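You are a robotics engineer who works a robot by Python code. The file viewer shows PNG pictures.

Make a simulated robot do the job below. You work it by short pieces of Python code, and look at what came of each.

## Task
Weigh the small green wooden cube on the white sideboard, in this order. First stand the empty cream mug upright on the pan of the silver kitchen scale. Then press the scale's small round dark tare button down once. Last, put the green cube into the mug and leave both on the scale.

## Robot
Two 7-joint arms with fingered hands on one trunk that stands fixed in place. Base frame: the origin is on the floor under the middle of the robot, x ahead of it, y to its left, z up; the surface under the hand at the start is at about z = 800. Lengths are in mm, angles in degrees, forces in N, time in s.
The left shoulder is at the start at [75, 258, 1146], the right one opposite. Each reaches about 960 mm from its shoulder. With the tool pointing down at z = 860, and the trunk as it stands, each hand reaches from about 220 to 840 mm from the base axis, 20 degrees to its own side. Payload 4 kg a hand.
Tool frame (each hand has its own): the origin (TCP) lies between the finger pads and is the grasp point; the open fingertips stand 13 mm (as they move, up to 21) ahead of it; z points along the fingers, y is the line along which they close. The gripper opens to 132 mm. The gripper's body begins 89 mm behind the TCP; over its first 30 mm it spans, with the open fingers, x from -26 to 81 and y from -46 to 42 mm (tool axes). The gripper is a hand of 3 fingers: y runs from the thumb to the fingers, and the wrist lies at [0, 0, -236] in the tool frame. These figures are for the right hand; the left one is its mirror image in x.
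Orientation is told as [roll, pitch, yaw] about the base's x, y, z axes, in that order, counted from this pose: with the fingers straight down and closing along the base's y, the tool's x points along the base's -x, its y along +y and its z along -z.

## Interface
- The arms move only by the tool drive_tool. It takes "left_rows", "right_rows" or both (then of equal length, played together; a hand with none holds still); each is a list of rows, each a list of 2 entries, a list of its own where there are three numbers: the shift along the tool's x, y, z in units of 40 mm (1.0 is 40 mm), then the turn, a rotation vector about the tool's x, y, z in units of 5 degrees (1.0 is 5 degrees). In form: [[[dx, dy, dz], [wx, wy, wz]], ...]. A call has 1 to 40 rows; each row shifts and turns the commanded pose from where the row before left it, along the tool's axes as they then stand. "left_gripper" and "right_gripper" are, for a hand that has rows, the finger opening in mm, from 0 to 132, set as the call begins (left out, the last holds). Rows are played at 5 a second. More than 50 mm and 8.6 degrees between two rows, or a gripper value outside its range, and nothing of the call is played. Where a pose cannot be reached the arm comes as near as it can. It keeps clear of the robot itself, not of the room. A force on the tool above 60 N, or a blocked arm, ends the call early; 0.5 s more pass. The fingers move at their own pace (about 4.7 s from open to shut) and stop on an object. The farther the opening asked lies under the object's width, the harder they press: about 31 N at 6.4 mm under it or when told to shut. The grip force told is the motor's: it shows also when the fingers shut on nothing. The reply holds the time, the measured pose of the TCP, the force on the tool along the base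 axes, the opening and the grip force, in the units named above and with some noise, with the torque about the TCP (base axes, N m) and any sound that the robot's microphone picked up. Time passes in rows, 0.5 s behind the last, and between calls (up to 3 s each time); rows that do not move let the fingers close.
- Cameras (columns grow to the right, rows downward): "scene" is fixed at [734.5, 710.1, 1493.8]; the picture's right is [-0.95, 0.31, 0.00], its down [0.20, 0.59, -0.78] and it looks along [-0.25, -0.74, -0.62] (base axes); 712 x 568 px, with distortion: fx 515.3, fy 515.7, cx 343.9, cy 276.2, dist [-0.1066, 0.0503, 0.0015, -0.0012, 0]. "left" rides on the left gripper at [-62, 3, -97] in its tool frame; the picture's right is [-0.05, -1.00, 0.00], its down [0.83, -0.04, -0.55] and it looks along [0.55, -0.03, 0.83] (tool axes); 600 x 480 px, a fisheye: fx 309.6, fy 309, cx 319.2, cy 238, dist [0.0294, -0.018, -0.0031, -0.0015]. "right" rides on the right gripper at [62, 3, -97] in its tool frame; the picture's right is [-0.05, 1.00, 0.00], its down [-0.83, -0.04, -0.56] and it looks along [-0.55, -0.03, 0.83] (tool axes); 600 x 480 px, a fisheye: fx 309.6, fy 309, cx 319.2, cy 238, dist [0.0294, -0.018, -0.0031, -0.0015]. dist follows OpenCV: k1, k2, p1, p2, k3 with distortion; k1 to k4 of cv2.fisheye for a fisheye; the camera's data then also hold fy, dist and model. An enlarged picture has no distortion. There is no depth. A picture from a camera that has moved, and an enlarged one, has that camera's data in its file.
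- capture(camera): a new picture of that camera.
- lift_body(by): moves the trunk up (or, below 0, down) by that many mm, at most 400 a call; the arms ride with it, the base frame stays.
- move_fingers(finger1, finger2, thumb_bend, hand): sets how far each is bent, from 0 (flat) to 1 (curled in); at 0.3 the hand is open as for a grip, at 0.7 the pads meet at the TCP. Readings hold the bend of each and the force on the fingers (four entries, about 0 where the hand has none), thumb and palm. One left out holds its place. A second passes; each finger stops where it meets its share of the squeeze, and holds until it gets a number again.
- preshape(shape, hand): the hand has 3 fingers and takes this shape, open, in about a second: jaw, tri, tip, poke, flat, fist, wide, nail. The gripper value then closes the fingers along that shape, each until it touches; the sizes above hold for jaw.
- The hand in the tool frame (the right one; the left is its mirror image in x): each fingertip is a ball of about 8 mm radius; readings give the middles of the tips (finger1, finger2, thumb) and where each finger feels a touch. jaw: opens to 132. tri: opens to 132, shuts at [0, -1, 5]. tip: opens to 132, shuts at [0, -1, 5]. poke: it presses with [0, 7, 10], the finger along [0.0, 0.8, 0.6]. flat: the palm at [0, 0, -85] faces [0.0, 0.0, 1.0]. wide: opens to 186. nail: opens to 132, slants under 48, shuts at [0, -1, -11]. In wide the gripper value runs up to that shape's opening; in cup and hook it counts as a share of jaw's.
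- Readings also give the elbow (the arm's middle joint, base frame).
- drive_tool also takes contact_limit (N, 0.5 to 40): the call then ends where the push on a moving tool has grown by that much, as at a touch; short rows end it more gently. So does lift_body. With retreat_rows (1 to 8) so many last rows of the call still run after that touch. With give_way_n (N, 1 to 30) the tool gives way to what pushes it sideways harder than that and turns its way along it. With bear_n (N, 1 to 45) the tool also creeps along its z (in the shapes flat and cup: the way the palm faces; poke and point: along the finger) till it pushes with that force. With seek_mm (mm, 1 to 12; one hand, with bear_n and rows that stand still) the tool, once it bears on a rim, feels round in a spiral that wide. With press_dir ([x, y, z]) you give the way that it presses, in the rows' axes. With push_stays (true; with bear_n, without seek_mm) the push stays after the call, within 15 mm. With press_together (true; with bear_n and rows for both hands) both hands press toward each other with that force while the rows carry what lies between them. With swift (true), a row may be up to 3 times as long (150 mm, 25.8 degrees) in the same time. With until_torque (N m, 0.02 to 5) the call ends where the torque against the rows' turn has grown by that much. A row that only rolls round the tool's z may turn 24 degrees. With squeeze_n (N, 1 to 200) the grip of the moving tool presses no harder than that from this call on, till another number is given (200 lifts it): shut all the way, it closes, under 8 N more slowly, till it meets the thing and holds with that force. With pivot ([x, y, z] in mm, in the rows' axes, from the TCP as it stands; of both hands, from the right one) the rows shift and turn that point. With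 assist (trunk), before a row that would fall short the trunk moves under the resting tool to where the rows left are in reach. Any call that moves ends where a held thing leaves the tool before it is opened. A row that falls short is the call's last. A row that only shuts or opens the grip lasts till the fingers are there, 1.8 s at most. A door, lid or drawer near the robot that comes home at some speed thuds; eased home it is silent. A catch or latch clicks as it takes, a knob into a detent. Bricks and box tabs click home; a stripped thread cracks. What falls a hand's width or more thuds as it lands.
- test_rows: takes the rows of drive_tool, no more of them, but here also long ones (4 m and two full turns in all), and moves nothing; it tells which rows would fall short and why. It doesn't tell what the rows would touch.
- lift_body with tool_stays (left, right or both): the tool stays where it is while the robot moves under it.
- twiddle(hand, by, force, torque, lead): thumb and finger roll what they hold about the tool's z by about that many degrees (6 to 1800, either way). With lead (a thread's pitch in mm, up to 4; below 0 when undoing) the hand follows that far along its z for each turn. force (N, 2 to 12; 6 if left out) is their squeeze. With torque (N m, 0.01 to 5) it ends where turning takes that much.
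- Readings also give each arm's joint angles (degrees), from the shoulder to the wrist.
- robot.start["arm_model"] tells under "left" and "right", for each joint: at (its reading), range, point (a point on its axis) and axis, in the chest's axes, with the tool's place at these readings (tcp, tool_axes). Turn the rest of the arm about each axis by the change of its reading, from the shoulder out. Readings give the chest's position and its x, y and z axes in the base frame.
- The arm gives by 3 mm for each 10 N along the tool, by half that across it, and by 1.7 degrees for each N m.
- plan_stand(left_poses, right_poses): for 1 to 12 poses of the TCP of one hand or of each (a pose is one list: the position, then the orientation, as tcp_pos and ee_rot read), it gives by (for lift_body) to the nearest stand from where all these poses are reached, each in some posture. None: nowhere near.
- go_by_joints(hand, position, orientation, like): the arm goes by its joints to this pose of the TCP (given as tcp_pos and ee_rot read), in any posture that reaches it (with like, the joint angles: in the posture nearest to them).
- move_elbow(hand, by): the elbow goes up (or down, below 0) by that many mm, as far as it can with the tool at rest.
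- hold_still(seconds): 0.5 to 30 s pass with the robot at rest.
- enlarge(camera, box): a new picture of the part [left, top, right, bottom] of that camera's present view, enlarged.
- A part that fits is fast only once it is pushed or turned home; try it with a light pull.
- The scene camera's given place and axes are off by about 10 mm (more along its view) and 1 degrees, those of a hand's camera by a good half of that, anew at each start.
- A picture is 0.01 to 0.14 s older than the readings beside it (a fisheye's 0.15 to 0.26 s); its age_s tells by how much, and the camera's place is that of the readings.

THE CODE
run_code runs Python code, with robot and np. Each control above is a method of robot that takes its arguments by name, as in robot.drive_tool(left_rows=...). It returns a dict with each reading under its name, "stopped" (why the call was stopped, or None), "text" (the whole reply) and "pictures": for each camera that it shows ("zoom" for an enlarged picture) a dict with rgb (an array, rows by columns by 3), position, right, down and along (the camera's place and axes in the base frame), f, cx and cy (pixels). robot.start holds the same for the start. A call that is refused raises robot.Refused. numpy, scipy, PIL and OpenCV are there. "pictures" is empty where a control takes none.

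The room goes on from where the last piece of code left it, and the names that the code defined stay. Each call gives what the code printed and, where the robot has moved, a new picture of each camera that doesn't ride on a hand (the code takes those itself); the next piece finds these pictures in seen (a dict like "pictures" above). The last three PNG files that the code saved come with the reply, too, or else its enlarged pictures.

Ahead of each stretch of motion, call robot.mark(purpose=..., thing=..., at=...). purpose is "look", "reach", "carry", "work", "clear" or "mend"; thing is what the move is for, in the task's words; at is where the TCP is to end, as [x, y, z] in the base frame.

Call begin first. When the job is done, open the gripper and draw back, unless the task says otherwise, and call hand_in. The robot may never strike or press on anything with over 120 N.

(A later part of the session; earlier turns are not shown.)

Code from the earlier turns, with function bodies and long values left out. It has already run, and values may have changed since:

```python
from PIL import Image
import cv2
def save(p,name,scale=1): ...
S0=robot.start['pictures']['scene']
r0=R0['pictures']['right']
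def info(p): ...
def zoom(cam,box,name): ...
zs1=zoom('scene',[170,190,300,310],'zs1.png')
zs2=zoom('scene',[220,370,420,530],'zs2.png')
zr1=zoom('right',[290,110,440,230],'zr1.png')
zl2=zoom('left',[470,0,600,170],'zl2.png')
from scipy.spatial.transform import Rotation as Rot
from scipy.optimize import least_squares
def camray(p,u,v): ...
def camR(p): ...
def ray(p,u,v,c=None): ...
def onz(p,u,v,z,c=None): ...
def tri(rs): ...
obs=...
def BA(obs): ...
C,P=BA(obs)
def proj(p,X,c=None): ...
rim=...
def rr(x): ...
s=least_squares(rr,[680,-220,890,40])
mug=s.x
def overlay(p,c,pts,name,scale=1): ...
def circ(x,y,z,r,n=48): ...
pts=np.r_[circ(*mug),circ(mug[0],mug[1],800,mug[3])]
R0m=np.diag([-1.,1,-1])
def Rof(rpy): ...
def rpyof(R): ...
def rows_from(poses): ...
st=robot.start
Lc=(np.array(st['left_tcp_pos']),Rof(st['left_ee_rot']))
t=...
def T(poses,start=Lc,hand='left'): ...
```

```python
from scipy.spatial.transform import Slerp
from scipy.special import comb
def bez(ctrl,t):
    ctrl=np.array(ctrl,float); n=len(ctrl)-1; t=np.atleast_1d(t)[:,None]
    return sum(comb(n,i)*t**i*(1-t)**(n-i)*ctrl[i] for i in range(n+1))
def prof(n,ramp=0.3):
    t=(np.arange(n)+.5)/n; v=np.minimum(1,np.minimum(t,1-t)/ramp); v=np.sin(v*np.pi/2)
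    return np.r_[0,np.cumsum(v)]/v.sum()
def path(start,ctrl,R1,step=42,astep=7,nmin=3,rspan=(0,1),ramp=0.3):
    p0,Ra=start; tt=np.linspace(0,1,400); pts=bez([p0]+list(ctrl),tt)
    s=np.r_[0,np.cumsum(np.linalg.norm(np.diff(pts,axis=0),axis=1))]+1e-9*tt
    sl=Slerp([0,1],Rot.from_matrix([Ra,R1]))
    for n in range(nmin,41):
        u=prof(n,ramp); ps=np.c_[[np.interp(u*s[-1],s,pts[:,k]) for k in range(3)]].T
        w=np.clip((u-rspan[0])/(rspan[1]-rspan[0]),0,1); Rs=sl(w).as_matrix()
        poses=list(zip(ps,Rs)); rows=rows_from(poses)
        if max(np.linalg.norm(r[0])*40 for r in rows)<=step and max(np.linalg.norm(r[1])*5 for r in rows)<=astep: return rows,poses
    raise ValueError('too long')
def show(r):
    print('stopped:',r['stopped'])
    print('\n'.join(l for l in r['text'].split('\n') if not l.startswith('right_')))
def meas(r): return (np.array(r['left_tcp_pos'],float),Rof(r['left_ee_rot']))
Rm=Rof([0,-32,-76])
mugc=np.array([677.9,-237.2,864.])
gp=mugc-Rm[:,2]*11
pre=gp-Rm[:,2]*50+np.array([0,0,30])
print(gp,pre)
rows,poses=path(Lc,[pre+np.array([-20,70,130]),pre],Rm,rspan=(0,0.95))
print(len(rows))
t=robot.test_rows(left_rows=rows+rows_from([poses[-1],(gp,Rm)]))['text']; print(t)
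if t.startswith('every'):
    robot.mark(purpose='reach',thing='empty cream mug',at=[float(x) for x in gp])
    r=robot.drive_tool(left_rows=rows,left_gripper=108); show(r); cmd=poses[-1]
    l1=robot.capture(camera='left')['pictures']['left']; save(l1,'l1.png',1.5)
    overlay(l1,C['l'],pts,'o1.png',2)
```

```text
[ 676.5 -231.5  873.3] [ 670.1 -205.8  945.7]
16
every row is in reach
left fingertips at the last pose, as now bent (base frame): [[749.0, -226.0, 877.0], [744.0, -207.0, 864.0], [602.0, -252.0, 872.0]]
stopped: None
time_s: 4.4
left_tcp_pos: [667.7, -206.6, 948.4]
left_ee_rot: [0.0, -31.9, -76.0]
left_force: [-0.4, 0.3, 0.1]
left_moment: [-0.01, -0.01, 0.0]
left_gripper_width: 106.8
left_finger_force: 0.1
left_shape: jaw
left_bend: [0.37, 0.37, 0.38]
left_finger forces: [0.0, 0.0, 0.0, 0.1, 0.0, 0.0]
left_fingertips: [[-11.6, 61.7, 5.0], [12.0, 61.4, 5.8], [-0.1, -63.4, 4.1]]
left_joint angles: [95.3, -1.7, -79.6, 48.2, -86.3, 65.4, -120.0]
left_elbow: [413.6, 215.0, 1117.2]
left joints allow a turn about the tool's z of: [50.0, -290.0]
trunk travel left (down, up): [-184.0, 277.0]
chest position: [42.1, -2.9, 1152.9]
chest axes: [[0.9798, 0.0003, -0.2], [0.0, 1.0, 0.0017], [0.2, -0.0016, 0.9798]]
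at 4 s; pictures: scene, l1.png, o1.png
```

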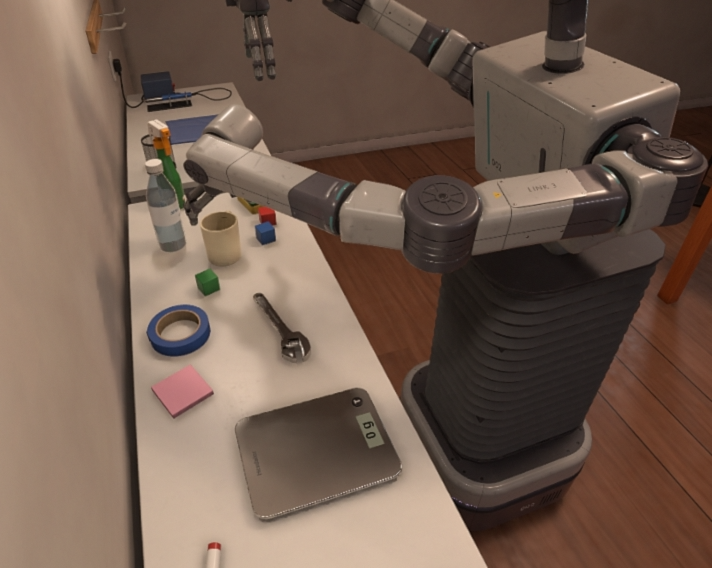

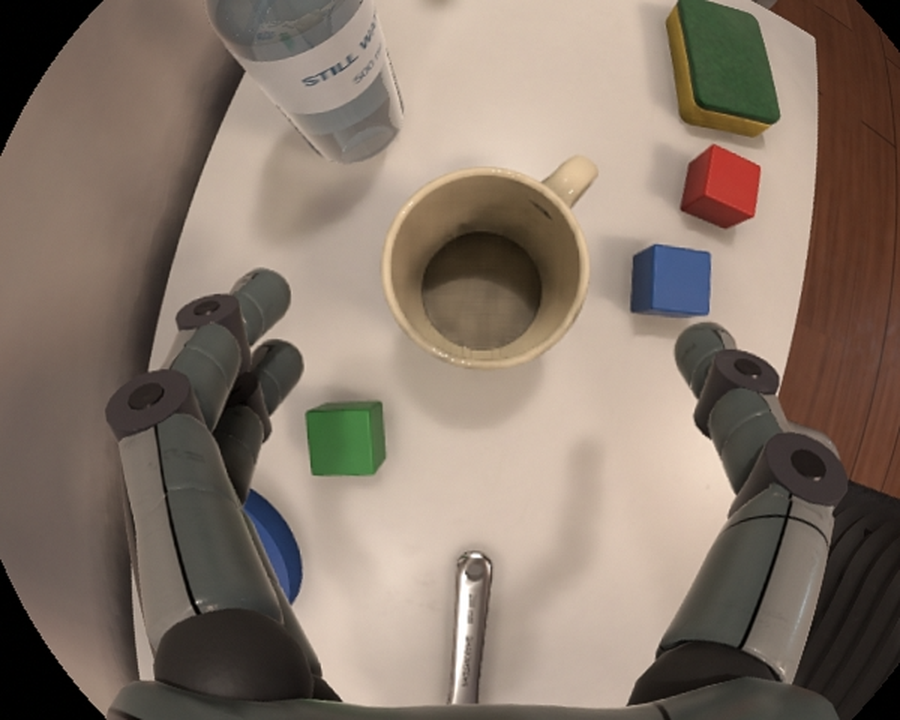

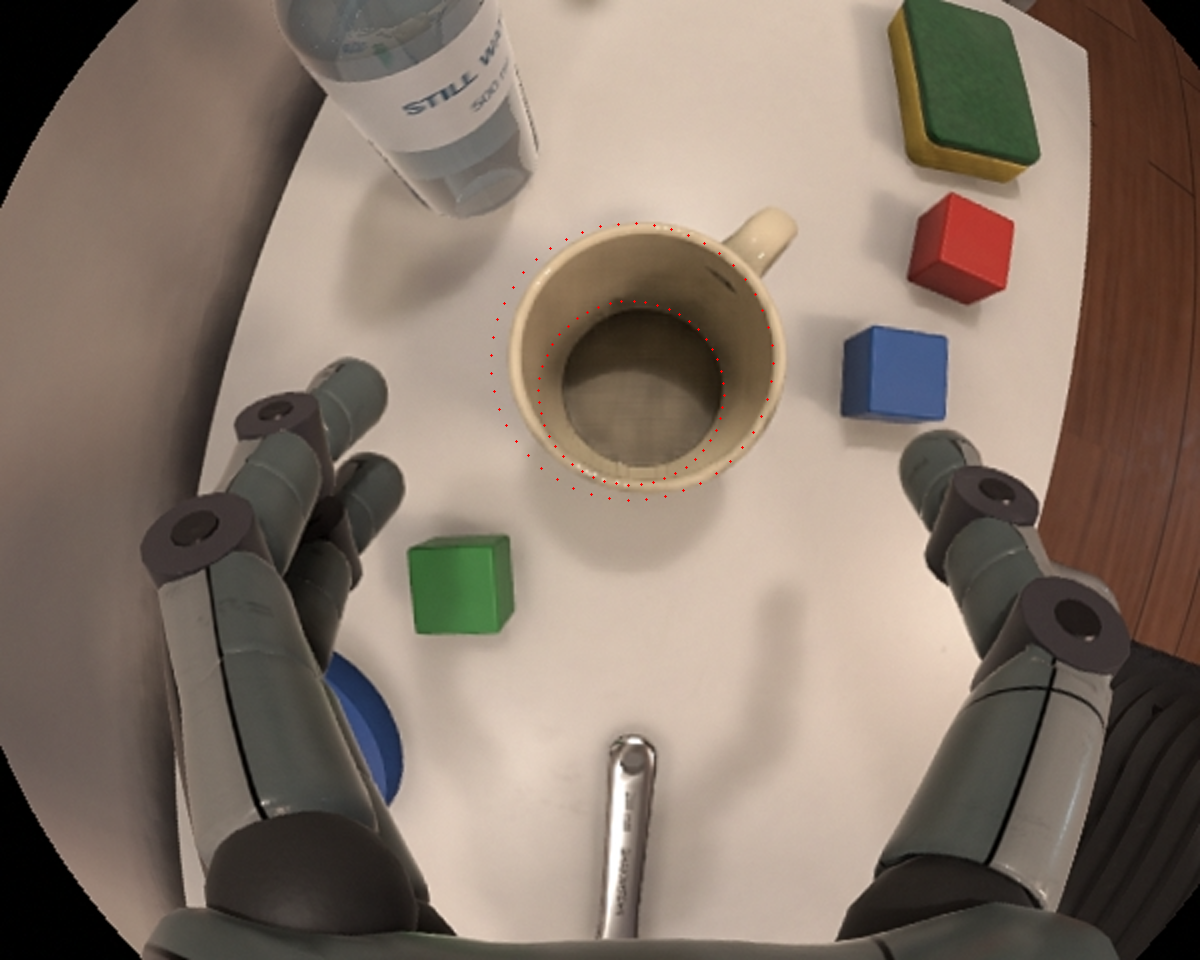

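```python
c=robot.capture(camera='left'); print({k:v for k,v in c.items() if k!='pictures'})
l1b=c['pictures']['left']; print(info(l1)); print(info(l1b))
zl3=zoom('left',[240,80,490,260],'zl3.png'); print(info(zl3))
zl4=zoom('left',[190,255,340,400],'zl4.png'); print(info(zl4))
p_,R_=meas(r)
tips=np.array(r['left_fingertips'])
# fingertip balls in the camera's own (tool) frame
def ballpts(p,c,tips,Rt):
    o=np.array(p['position']); tcp=o-Rt@np.array([-62,3,-97.]); out=[]
    for t in tips:
        X=tcp+Rt@t; d=X-o; d/=np.linalg.norm(d); a=np.cross(d,[1,0,0.]); a/=np.linalg.norm(a); b=np.cross(d,a)
        out+= [X+8*(np.cos(w)*a+np.sin(w)*b) for w in np.linspace(0,6.28,24)]
    return np.array(out)
overlay(l1b,C['l'],np.r_[pts,ballpts(l1b,C['l'],tips,R_),np.array(list(P.values()))],'o1.png',2)
```

```text
{'stopped': None, 'text': 'taken', 'taken': ''}
{'position': array([ 671.4, -207.4, 1062.5]), 'right': array([-1. , -0.3,  0. ]), 'down': array([-0.3,  1. ,  0. ]), 'along': array([-0.,  0., -1.]), 'f': 309.6, 'cx': 319.2, 'cy': 238.0, 'fy': 309.0, 'dist': array([ 0., -0., -0., -0.]), 'model': 'fisheye', 'age_s': 0.194, 'rgb': (480, 600, 3)}
{'position': array([ 671.4, -207.4, 1062.5]), 'right': array([-1. , -0.3,  0. ]), 'down': array([-0.3,  1. ,  0. ]), 'along': array([-0.,  0., -1.]), 'f': 309.6, 'cx': 319.2, 'cy': 238.0, 'fy': 309.0, 'dist': array([ 0., -0., -0., -0.]), 'model': 'fisheye', 'age_s': 0.194, 'rgb': (480, 600, 3)}
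{'position': array([ 671.4, -207.4, 1062.5]), 'right': array([-1. , -0.3,  0. ]), 'down': array([-0.3,  1. ,  0. ]), 'along': array([-0.,  0., -1.]), 'f': 624.4, 'cx': 177.8, 'cy': 470.7, 'age_s': 0.194, 'rgb': (600, 600, 3)}
{'position': array([ 671.4, -207.4, 1062.5]), 'right': array([-1. , -0.3,  0. ]), 'down': array([-0.3,  1. ,  0. ]), 'along': array([-0.,  0., -1.]), 'f': 1069.2, 'cx': 521.0, 'cy': -56.8, 'age_s': 0.194, 'rgb': (600, 600, 3)}
at 4 s; pictures: zl3.png, zl4.png, o1.png
```

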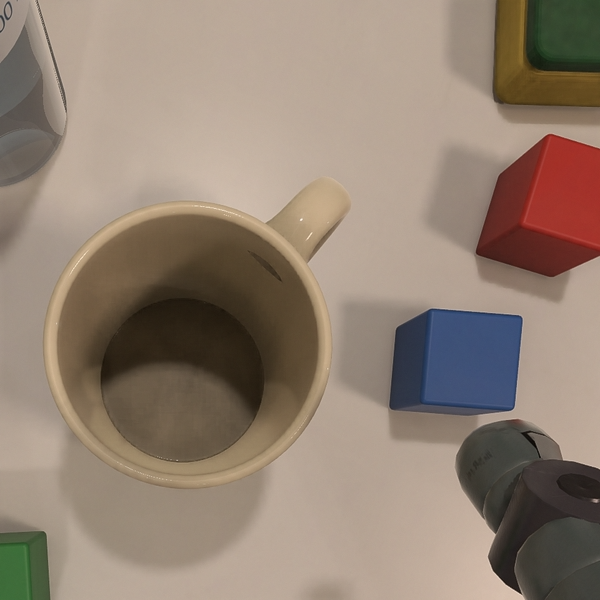

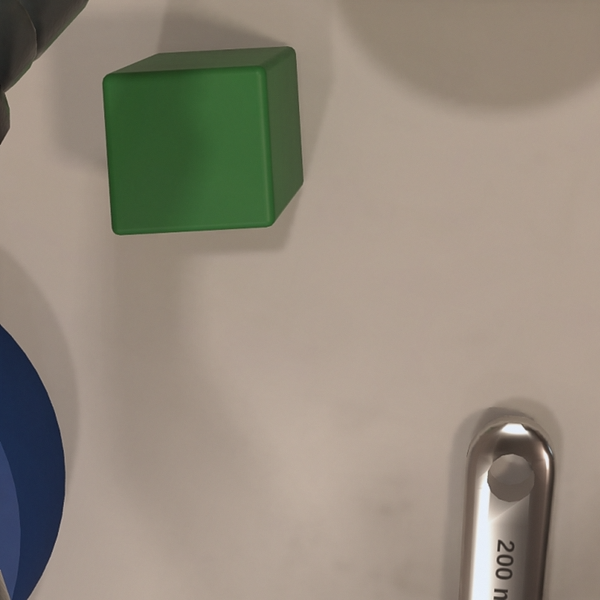

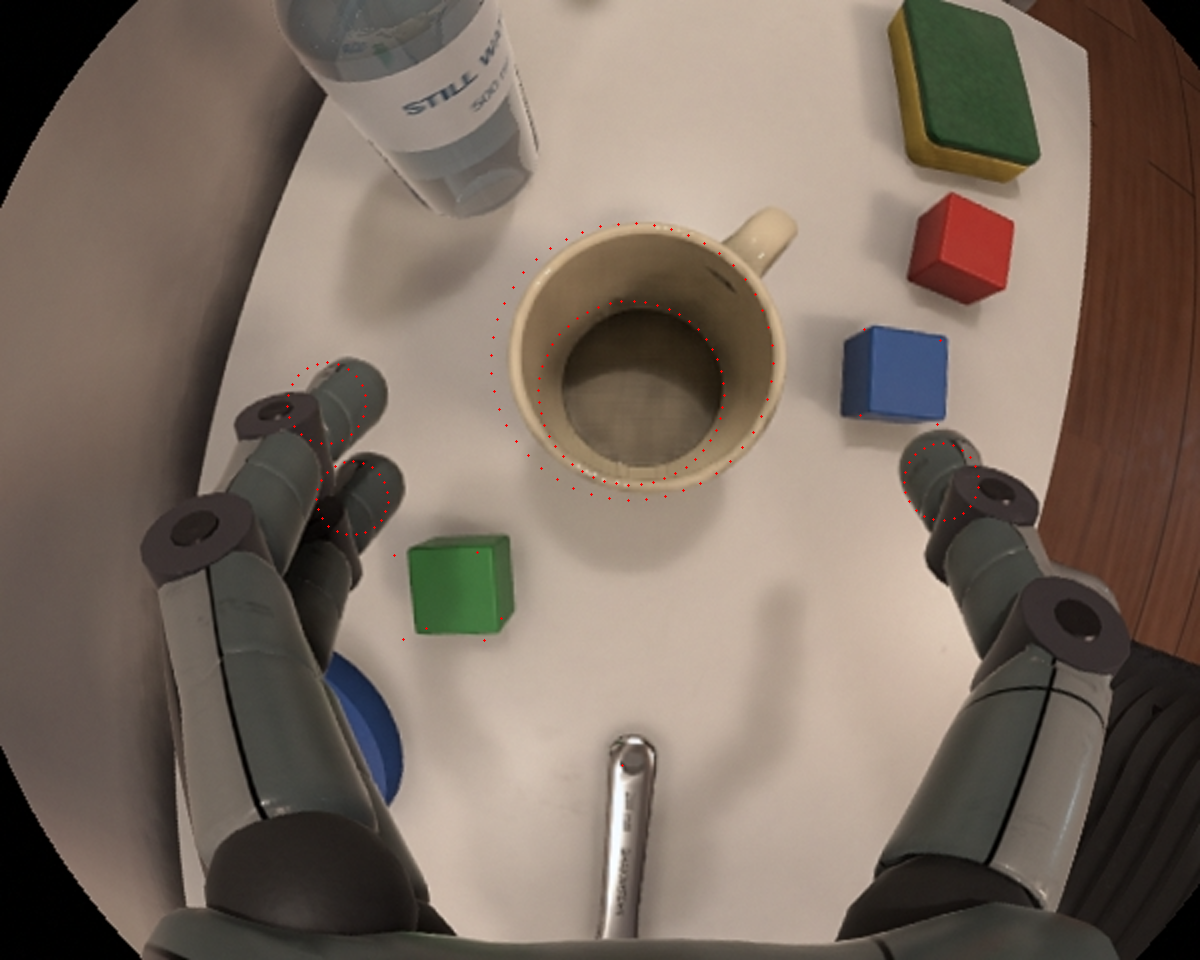

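```python
np.set_printoptions(precision=2,suppress=True,linewidth=150)
obs['g_far_r'].append(('l',zl4,103,75)); obs['g_far_l'].append(('l',zl4,113,235)); obs['g_near_l'].append(('l',zl4,272,226)); obs['g_near_r'].append(('l',zl4,264,67)); obs['g_near_l_b'].append(('l',zl4,303,182))
obs['wr_hole'].append(('l',zl4,511,477))
obs['b_far_r'].append(('l',zl3,429,309)); obs['b_far_l'].append(('l',zl3,422,403)); obs['b_near_l'].append(('l',zl3,515,410)); obs['b_near_r'].append(('l',zl3,523,316))
obs.pop('g_far_l_b',None)
rim+= [('l',zl3,u,v) for u,v in [(43.5,345),(332,343),(188,201),(186,488.5)]]
def BA2(obs,rims,rim0,extra=None):
    keys=list(obs); X0=np.array([P[k] if k in P else tri([ray(p,u,w,C[c]) for c,p,u,w in obs[k]])[0] for k in keys])
    sig={'s':np.array([8,8,14,.8,.8,.8]),'l':np.array([4,4,6,.5,.5,.5]),'r':np.array([4,4,6,.5,.5,.5])}
    vid=lambda p:tuple(p['position'])
    views=sorted({vid(p) for v in list(obs.values())+rims for c,p,_,_ in v if c=='l'}); nv=len(views); nr=len(rims)
    def un(x):
        Cc={'s':x[:6],'l':x[6:12],'r':x[12:18]}; V=x[18:18+6*nv].reshape(-1,6); M=x[18+6*nv:18+6*nv+4*nr].reshape(-1,4); X=x[18+6*nv+4*nr:].reshape(-1,3); return Cc,V,M,X
    cache={}
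    def rr_(p,u,w,cc):
        k=(id(p),u,w)
        if k not in cache: cache[k]=(np.array(p['position'],float),camR(p),camray(p,u,w))
        o,R,d=cache[k]; a=np.radians(cc[3:]); ad=np.cross(a,d); return o+R@cc[:3],R@(d+ad+0.5*np.cross(a,ad))
    def res(x):
        Cc,V,M,X=un(x); out=[Cc[c]/sig[c] for c in Cc]+[(V/np.array([.6,.6,.6,.08,.08,.08])).ravel()]
        g=lambda c,p: Cc[c]+(V[views.index(vid(p))] if c=='l' else 0)
        for k,Xi in zip(keys,X):
            for c,p,u,w in obs[k]:
                o,d=rr_(p,u,w,g(c,p)); out.append(np.cross(Xi-o,d)/0.45)
        for rm,m in zip(rims,M):
            for c,p,u,w in rm:
                o,d=rr_(p,u,w,g(c,p)); q=o+d*(m[2]-o[2])/d[2]; out.append([(np.linalg.norm(q[:2]-m[:2])-m[3])/0.6])
        if extra: out.append(extra(dict(zip(keys,X)),M))
        return np.concatenate(out)
    s=least_squares(res,np.r_[C['s'],C['l'],C['r'],np.zeros(6*nv),np.ravel(rim0),X0.ravel()]); Cc,V,M,X=un(s.x)
    sd=np.sqrt(np.diag(np.linalg.inv(s.jac.T@s.jac))); print('cost',s.cost,'V',V,'sd l',sd[6:12],'sd M',un(sd)[2])
    return Cc,dict(zip(keys,X)),M
def flat(X,M):
    z=np.array([X[k][2] for k in X if k.startswith('lcd')]); z2=np.array([X[k][2] for k in X if k[:2] in('g_','b_') and not k.endswith('_b')])
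    return np.r_[(z-z.mean())/0.5,(z2-z2.mean())/0.7]
C,P,M=BA2(obs,[rim],[mug],flat); print(C,M)
for k in P: print(k,P[k])
overlay(l1b,C['l'],np.r_[circ(*M[0]),ballpts(l1b,C['l'],tips,R_),np.array(list(P.values()))],'o1.png',2)
```

```text
cost 28.268133272182368 V [[ 0.08 -0.08  0.09 -0.02 -0.01 -0.02]
 [-0.06  0.04 -0.07  0.02 -0.02  0.02]] sd l [2.16 1.88 3.62 0.23 0.19 0.26] sd M [[1.88 2.06 4.13 0.29]]
{'s': array([ 8.64,  4.19,  1.31, -0.69,  0.8 ,  0.21]), 'l': array([ 0.88, -1.71,  1.93,  0.07, -0.96,  0.16]), 'r': array([-0.13,  0.58, -7.37,  0.47, -0.05, -0.47])} [[ 674.96 -238.44  886.84   39.82]]
button [536.3  241.96 812.51]
lcd_far_r [548.11 267.1  810.95]
lcd_near_r [524.15 267.03 810.7 ]
lcd_near_l [524.03 327.1  810.58]
lcd_far_l [548.03 327.18 810.74]
wr_hole [631.65 -74.98 800.01]
g_far_r [ 746.12 -148.97  827.09]
g_far_l [ 734.62 -115.83  826.86]
g_near_l [ 702.16 -127.62  827.84]
g_near_r [ 713.47 -160.35  826.87]
g_near_l_b [ 702.12 -127.77  793.27]
b_far_r [ 593.54 -287.1   826.62]
b_far_l [ 586.26 -252.94  827.05]
b_near_l [ 552.25 -260.06  827.02]
b_near_r [ 559.64 -294.22  826.94]
at 4 s; pictures: o1.png
```

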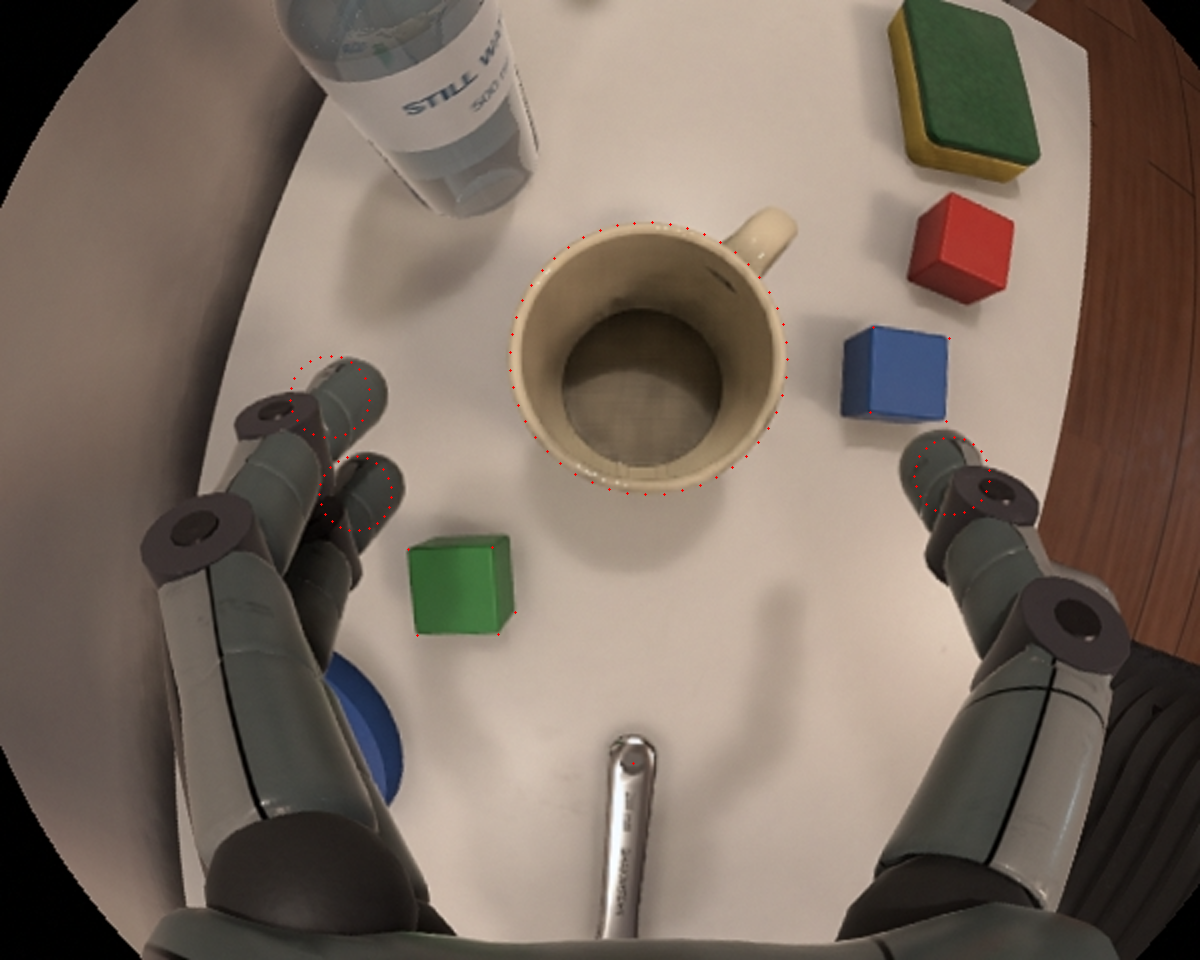

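```python
mug=M[0]
mugc=np.array([mug[0],mug[1],859.]); gp=mugc-Rm[:,2]*5+Rm[:,1]*1.0
cur=meas(r)
rows,poses=path(cur,[gp+np.array([-1.5,6,35]),gp],Rm,step=22)
t=robot.test_rows(left_rows=rows)['text']; print(gp,len(rows),t)
if t.startswith('every'):
    robot.mark(purpose='reach',thing='empty cream mug',at=[float(x) for x in gp])
    r=robot.drive_tool(left_rows=rows); show(r)
    l2=robot.capture(camera='left')['pictures']['left']; overlay(l2,C['l'],np.r_[circ(*mug),circ(mug[0],mug[1],859,39.5)],'o1.png',1.5)
```

```text
[ 675.29 -235.62  863.24] 6 every row is in reach
left fingertips at the last pose, as now bent (base frame): [[738.0, -233.0, 864.0], [733.0, -213.0, 852.0], [614.0, -253.0, 859.0]]
stopped: None
time_s: 6.1
left_tcp_pos: [674.6, -236.8, 862.6]
left_ee_rot: [0.0, -31.9, -76.0]
left_force: [0.0, 0.3, 0.1]
left_moment: [-0.02, 0.0, -0.02]
left_gripper_width: 106.8
left_finger_force: 0.1
left_shape: jaw
left_bend: [0.37, 0.37, 0.38]
left_finger forces: [0.0, 0.0, 0.0, 0.0, 0.1, 0.0]
left_fingertips: [[-11.6, 61.7, 5.0], [12.0, 61.4, 5.8], [-0.1, -63.4, 4.1]]
left_joint angles: [88.8, -9.2, -81.6, 36.2, -87.3, 59.2, -126.7]
left_elbow: [400.3, 173.5, 1078.2]
left joints allow a turn about the tool's z of: [40.0, -300.0]
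trunk travel left (down, up): [-184.0, 277.0]
chest position: [42.1, -3.2, 1152.9]
chest axes: [[0.9798, 0.0004, -0.1999], [0.0, 1.0, 0.0019], [0.1999, -0.0019, 0.9798]]
at 6 s; pictures: scene, o1.png
```

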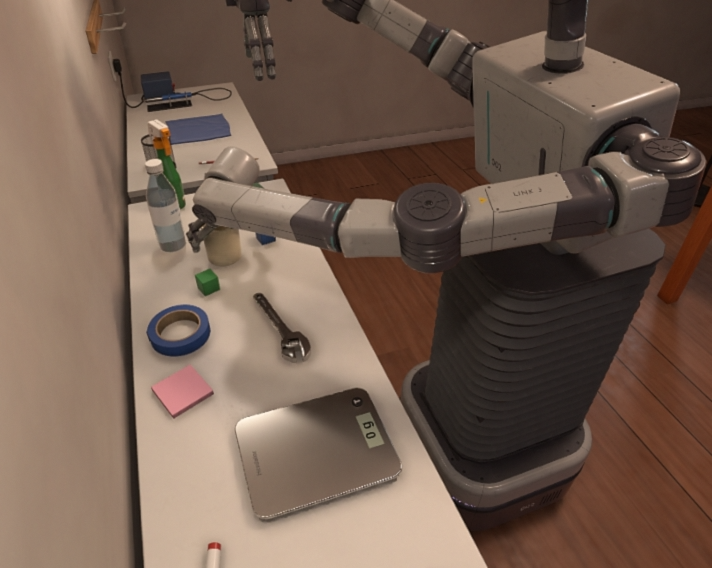

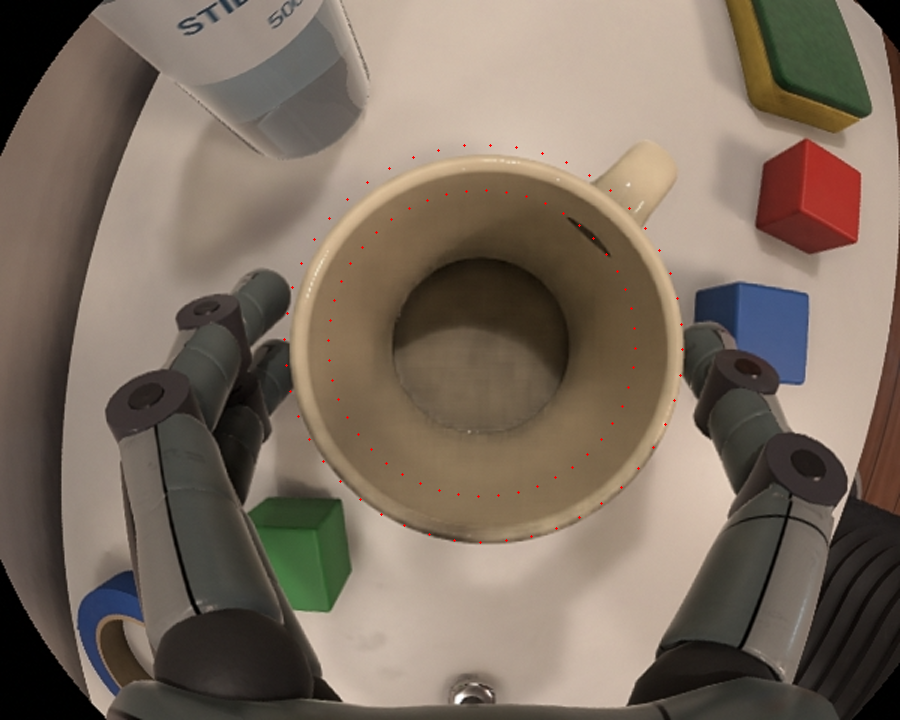

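```python
Z=[[0,0,0],[0,0,0]]
r=robot.drive_tool(left_rows=[Z],left_gripper=60,squeeze_n=24); show(r)
l3=robot.capture(camera='left')['pictures']['left']; overlay(l3,C['l'],np.r_[circ(*mug)],'o1.png',1.5)
```

```text
stopped: None
time_s: 7.8
left_tcp_pos: [674.7, -236.7, 862.5]
left_ee_rot: [0.0, -31.8, -76.0]
left_force: [0.9, 0.1, 0.0]
left_mean force: [0.22, -0.03, 0.14]
left_moment: [0.0, 0.04, 0.0]
left_gripper_width: 69.8
left_finger_force: 23.8
left_shape: jaw
left_bend: [0.51, 0.5, 0.48]
left_finger forces: [12.3, 12.6, 0.1, 0.0, 23.3, 0.0]
left_fingertips: [[-13.0, 39.9, 5.6], [11.7, 41.2, 5.1], [0.3, -46.6, 3.8]]
left_touch: [[-11.0, 35.2, 4.3], [11.3, 35.7, 6.2], [1.9, -40.9, 3.1]]
left_joint angles: [88.8, -9.2, -81.6, 36.2, -87.3, 59.2, -126.7]
left_elbow: [400.3, 173.5, 1078.2]
left joints allow a turn about the tool's z of: [40.0, -300.0]
trunk travel left (down, up): [-184.0, 277.0]
chest position: [42.3, -3.2, 1152.9]
chest axes: [[0.9798, 0.0004, -0.2001], [0.0, 1.0, 0.0019], [0.2001, -0.0019, 0.9798]]
at 8 s; pictures: scene, o1.png
```

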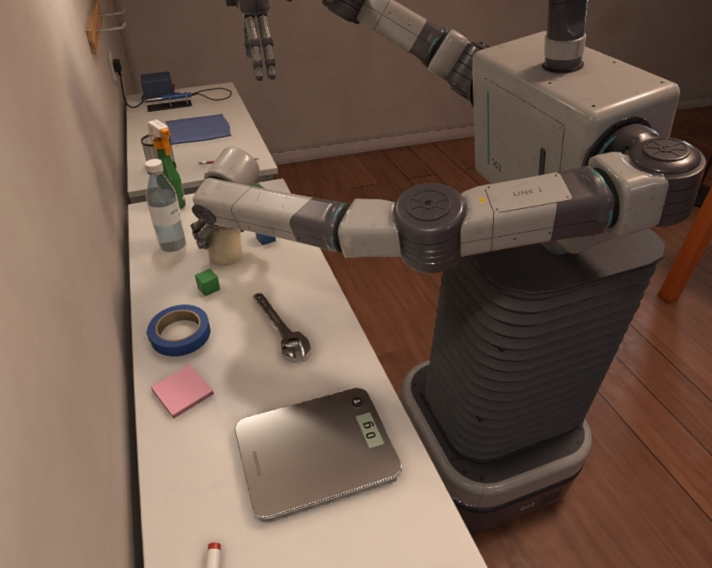

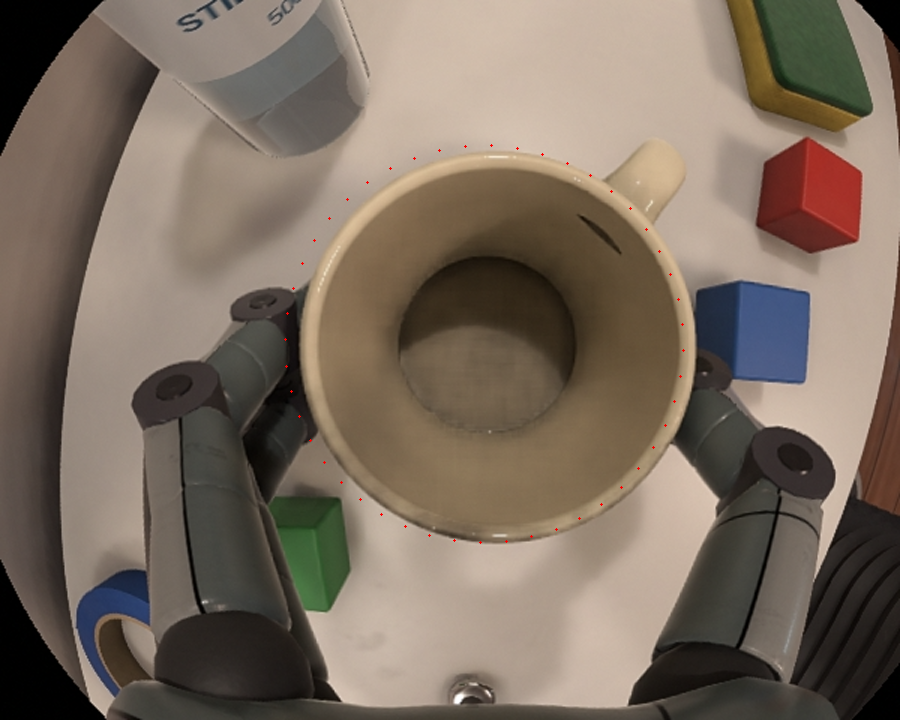

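```python
cur=meas(r); grasp_pose=cur
Rp=Rot.from_euler('z',34,degrees=True).as_matrix()@cur[1]
off=np.array([0,-3.,5])
pl=np.array([638,297,0.])-Rp@off; pl[2]=cur[0][2]+18
ab=pl+[0,0,14]
rows,poses=path(cur,[cur[0]+[0,0,100],cur[0]+[-15,10,115],ab+[0,-120,60],ab+[0,0,60],ab],Rp,step=40,rspan=(0.08,0.95),ramp=0.3)
print(len(rows)); print(np.array([p for p,_ in poses]))
t=robot.test_rows(left_rows=rows)['text']; print(t)
if t.startswith('every'):
    robot.mark(purpose='carry',thing='empty cream mug',at=[float(x) for x in pl])
    r=robot.drive_tool(left_rows=rows); show(r)
    l4=robot.capture(camera='left')['pictures']['left']; save(l4,'l4.png',1.5)
    zs3=zoom('scene',[200,320,440,540],'zs3.png')
```

```text
20
[[ 674.7  -236.7   862.5 ]
 [ 674.68 -236.68  867.63]
 [ 674.42 -236.21  882.66]
 [ 673.16 -231.78  906.05]
 [ 669.97 -213.    930.1 ]
 [ 665.97 -180.12  944.58]
 [ 662.23 -142.1   952.1 ]
 [ 658.91 -103.14  955.97]
 [ 655.91  -64.    957.8 ]
 [ 653.17  -24.8   958.33]
 [ 650.64   14.42  957.9 ]
 [ 648.3    53.63  956.67]
 [ 646.14   92.82  954.71]
 [ 644.15  131.98  951.94]
 [ 642.33  171.06  948.21]
 [ 640.72  209.65  943.11]
 [ 639.42  245.26  936.17]
 [ 638.54  274.86  926.55]
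 [ 638.12  294.41  913.1 ]
 [ 638.05  300.61  899.61]
 [ 638.05  300.99  894.5 ]]
every row is in reach
left fingertips at the last pose, as now bent (base frame): [[675.0, 324.0, 893.0], [660.0, 338.0, 880.0], [608.0, 266.0, 888.0]]
stopped: None
time_s: 12.8
left_tcp_pos: [638.9, 302.0, 893.2]
left_ee_rot: [-0.5, -31.9, -42.0]
left_force: [-0.1, 0.3, -2.8]
left_moment: [0.01, -0.01, 0.01]
left_gripper_width: 69.7
left_finger_force: 24.2
left_shape: jaw
left_bend: [0.51, 0.5, 0.48]
left_finger forces: [11.9, 12.4, 0.0, 0.1, 23.4, 0.0]
left_fingertips: [[-13.0, 39.9, 5.6], [11.7, 41.2, 5.1], [0.3, -46.6, 3.8]]
left_touch: [[-11.1, 34.4, 4.6], [11.0, 35.9, 5.7], [1.1, -40.8, 2.8]]
left_joint angles: [84.5, 70.3, -78.4, 94.6, -84.1, 56.2, -112.2]
left_elbow: [214.1, 567.3, 1112.4]
left joints allow a turn about the tool's z of: [60.0, -280.0]
trunk travel left (down, up): [-184.0, 277.0]
chest position: [39.6, 0.5, 1152.7]
chest axes: [[0.9798, -0.0001, -0.2002], [0.0, 1.0, -0.0005], [0.2002, 0.0005, 0.9798]]
at 13 s; pictures: scene, l4.png, zs3.png
```

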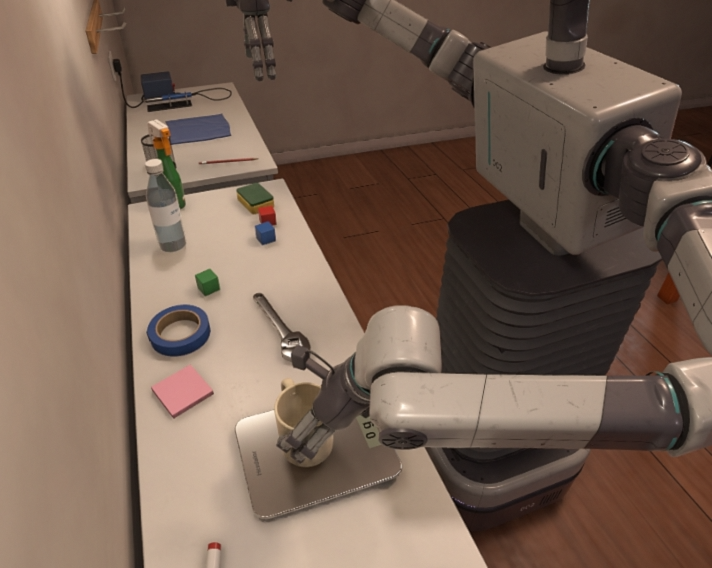

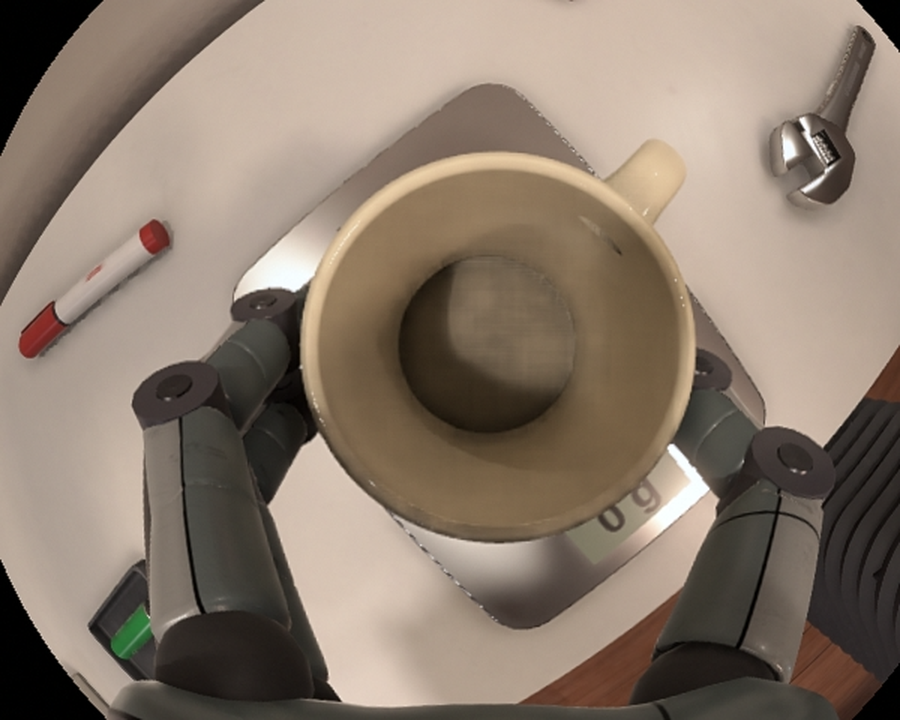

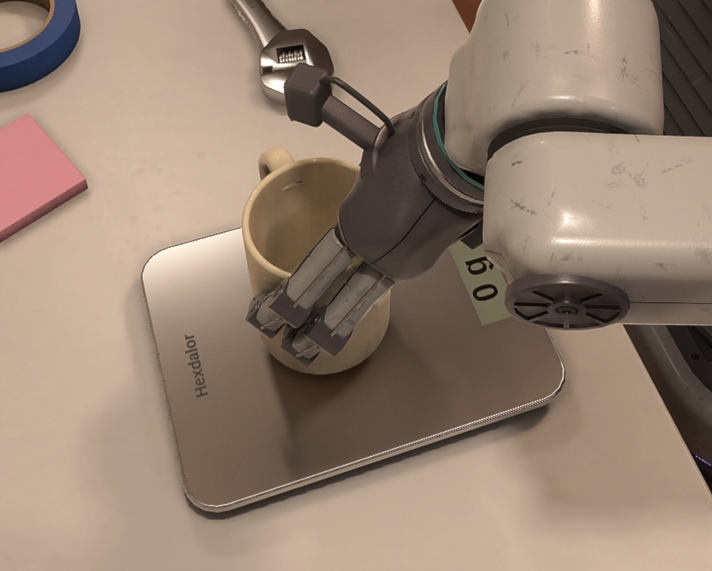

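```python
def line(cur,d,n): return [[list(map(float,cur[1].T@np.array(d,float)/40/n)),[0,0,0]]]*n
cur=meas(r)
r=robot.drive_tool(left_rows=line(cur,[0,0,-8],2)+line(cur,[0,0,-13.5],9),contact_limit=2.0); show(r)
l5=robot.capture(camera='left')['pictures']['left']; save(l5,'l5.png',1.5)
zs4=zoom('scene',[200,320,440,540],'zs4.png')
```

```text
stopped: stopped in row 6 (left hand): the force on the tool changed by as much as was asked; the commanded pose now lies on the row's line, as far along as the tool got
time_s: 14.6
left_tcp_pos: [639.1, 301.5, 880.3]
left_ee_rot: [-0.5, -31.9, -42.0]
left_force: [0.3, 0.3, -2.2]
left_moment: [0.01, 0.01, -0.03]
left_gripper_width: 69.7
left_finger_force: 24.1
left_shape: jaw
left_bend: [0.51, 0.5, 0.48]
left_finger forces: [11.7, 12.4, 0.1, 0.0, 23.5, 0.1]
left_fingertips: [[-13.0, 39.9, 5.6], [11.7, 41.2, 5.1], [0.3, -46.6, 3.8]]
left_touch: [[-11.2, 36.0, 5.2], [10.9, 36.0, 5.8], [0.7, -40.6, 3.2]]
left_joint angles: [83.4, 69.8, -78.7, 94.1, -84.5, 55.0, -112.5]
left_elbow: [217.2, 567.4, 1107.3]
left joints allow a turn about the tool's z of: [60.0, -280.0]
trunk travel left (down, up): [-185.0, 277.0]
chest position: [39.6, 0.5, 1152.6]
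chest axes: [[0.9798, -0.0001, -0.2002], [0.0, 1.0, -0.0006], [0.2002, 0.0005, 0.9798]]
stopped in row 6 (left hand): the force on the tool changed by as much as was asked; the commanded pose now lies on the row's line, as far along as the tool got
at 15 s; pictures: scene, l5.png, zs4.png
```

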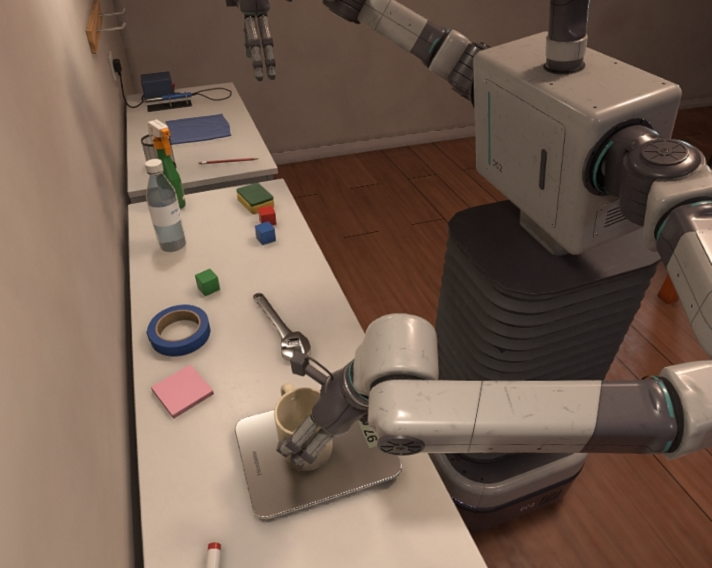

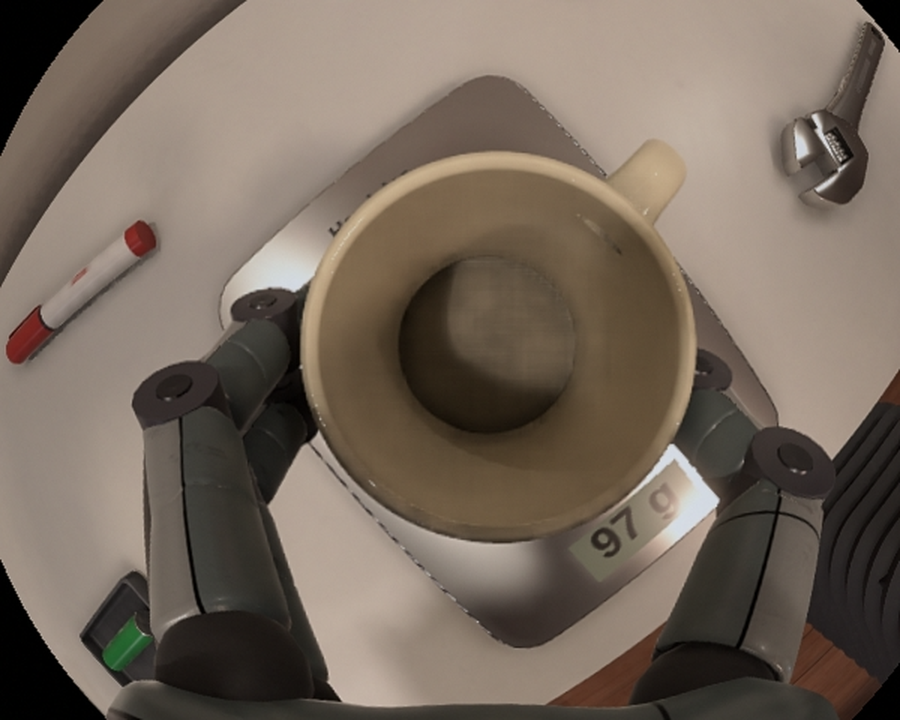

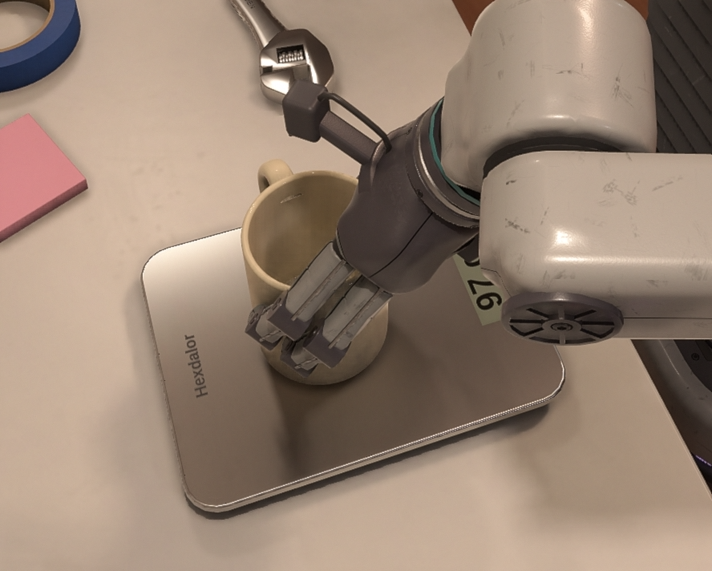

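```python
place_pose=meas(r)
Rb=Rof([0,-18,-20]); btn=P['button'].copy()
hov=np.array([btn[0]+2,btn[1]+8,925.])
robot.mark(purpose='clear',thing='empty cream mug',at=[float(x) for x in hov])
r=robot.drive_tool(left_rows=[Z],left_gripper=100); show(r)
cur=meas(r)
rows,poses=path(cur,[cur[0]+[-15,14,50],cur[0]+[-35,25,85],hov+[5,15,30],hov],Rb,step=28,astep=6,rspan=(0.3,1))
mc=place_pose[0]+place_pose[1]@off
tips=np.array(r['left_fingertips'])
for p,R in poses:
    W=p+tips@R.T; print(p,np.linalg.norm(W[:,:2]-mc[:2],axis=1)-48,W[:,2]-8-905)
print(robot.test_rows(left_rows=rows)['text'])
l6=robot.capture(camera='left')['pictures']['left']; save(l6,'l6.png',1.5)
```

```text
stopped: None
time_s: 16.2
left_tcp_pos: [639.1, 301.8, 880.0]
left_ee_rot: [-0.6, -31.8, -41.9]
left_force: [-0.6, 0.6, -0.2]
left_mean force: [-0.13, 0.01, -0.92]
left_moment: [0.02, 0.0, 0.0]
left_gripper_width: 99.6
left_finger_force: 0.2
left_shape: jaw
left_bend: [0.4, 0.4, 0.4]
left_finger forces: [0.1, 0.0, 0.0, 0.0, 0.1, 0.1]
left_fingertips: [[-12.3, 57.8, 5.9], [11.9, 57.2, 6.0], [0.3, -59.5, 4.8]]
left_joint angles: [83.3, 69.8, -78.6, 94.0, -84.4, 54.8, -112.7]
left_elbow: [218.6, 567.4, 1107.3]
left joints allow a turn about the tool's z of: [60.0, -280.0]
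trunk travel left (down, up): [-185.0, 277.0]
chest position: [39.3, 0.4, 1152.7]
chest axes: [[0.9798, -0.0001, -0.1999], [0.0, 1.0, -0.0004], [0.1999, 0.0004, 0.9798]]
[639.1 301.8 880. ] [14.   13.14  8.28] [-32.05 -44.88 -36.71]
[636.59 304.04 888.  ] [13.48 13.74  8.44] [-24.05 -36.88 -28.71]
[628.66 309.1  908.35] [11.49 14.88 11.38] [ -3.7  -16.53  -8.36]
[614.11 310.8  930.79] [ 5.43 13.52 22.49] [18.43  5.89 14.18]
[593.32 303.   945.43] [-3.62 11.23 42.37] [32.04 20.65 28.99]
[571.65 287.63 948.83] [-6.12 14.71 66.56] [34.68 24.49 32.3 ]
[552.62 269.47 943.38] [ 4.25 26.69 90.13] [28.76 19.78 26.48]
[540.7  254.59 931.88] [ 16.7   39.   106.64] [17.09  9.12 14.47]
[538.3  249.96 925.  ] [ 20.27  42.54 110.64] [10.19  2.62  7.34]
every row is in reach
left fingertips at the last pose, as now bent (base frame): [[569.0, 300.0, 922.0], [548.0, 307.0, 915.0], [519.0, 194.0, 920.0]]
at 16 s; pictures: scene, l6.png
```

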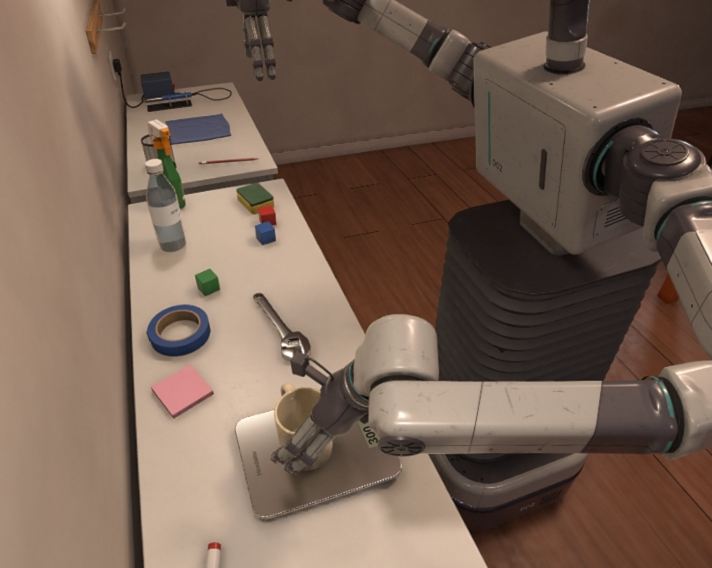

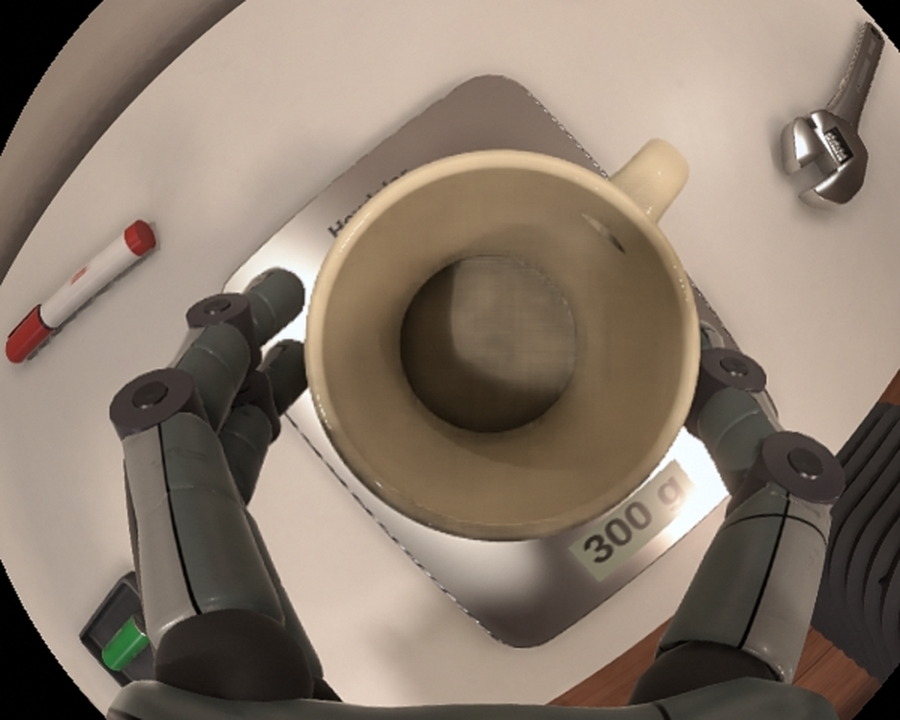

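```python
robot.mark(purpose='reach',thing="scale's tare button",at=[float(btn[0]),float(btn[1]),float(btn[2]+13)])
r=robot.drive_tool(left_rows=rows); print(r['stopped'],r['left_tcp_pos'],r['left_force'])
if r['stopped'] is None:
    r=robot.preshape(shape='poke',hand='left'); show(r)
l7=robot.capture(camera='left')['pictures']['left']
overlay(l7,C['l'],np.r_[ballpts(l7,C['l'],np.array(r['left_fingertips']),meas(r)[1]),np.array(list(P.values())),circ(mc[0],mc[1],904.5,39.5)],'o1.png',2)
zs5=zoom('scene',[220,270,480,530],'zs5.png')
```

```text
None [535.9, 248.1, 925.4] [0.1, 0.7, -0.2]
stopped: None
time_s: 19.9
left_tcp_pos: [535.5, 249.2, 924.8]
left_ee_rot: [0.1, -18.4, -19.9]
left_force: [0.2, -0.5, -0.5]
left_moment: [-0.02, -0.01, -0.01]
left_gripper_width: 0.0
left_finger_force: 0.1
left_shape: poke
left_bend: [0.73, 0.73, 1.0]
left_finger forces: [0.0, 0.0, 0.0, 0.0, 0.0, 0.0]
left_fingertips: [[-11.9, 14.8, -18.4], [12.3, 15.0, -18.1], [1.0, 23.7, -14.7]]
left_joint angles: [91.5, 68.7, -76.5, 115.1, -99.9, 78.8, -63.5]
left_elbow: [226.3, 562.9, 1127.6]
trunk travel left (down, up): [-185.0, 277.0]
chest position: [39.1, 0.1, 1152.7]
chest axes: [[0.9799, 0.0, -0.1997], [0.0, 1.0, -0.0001], [0.1997, 0.0001, 0.9799]]
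at 20 s; pictures: scene, o1.png, zs5.png
```

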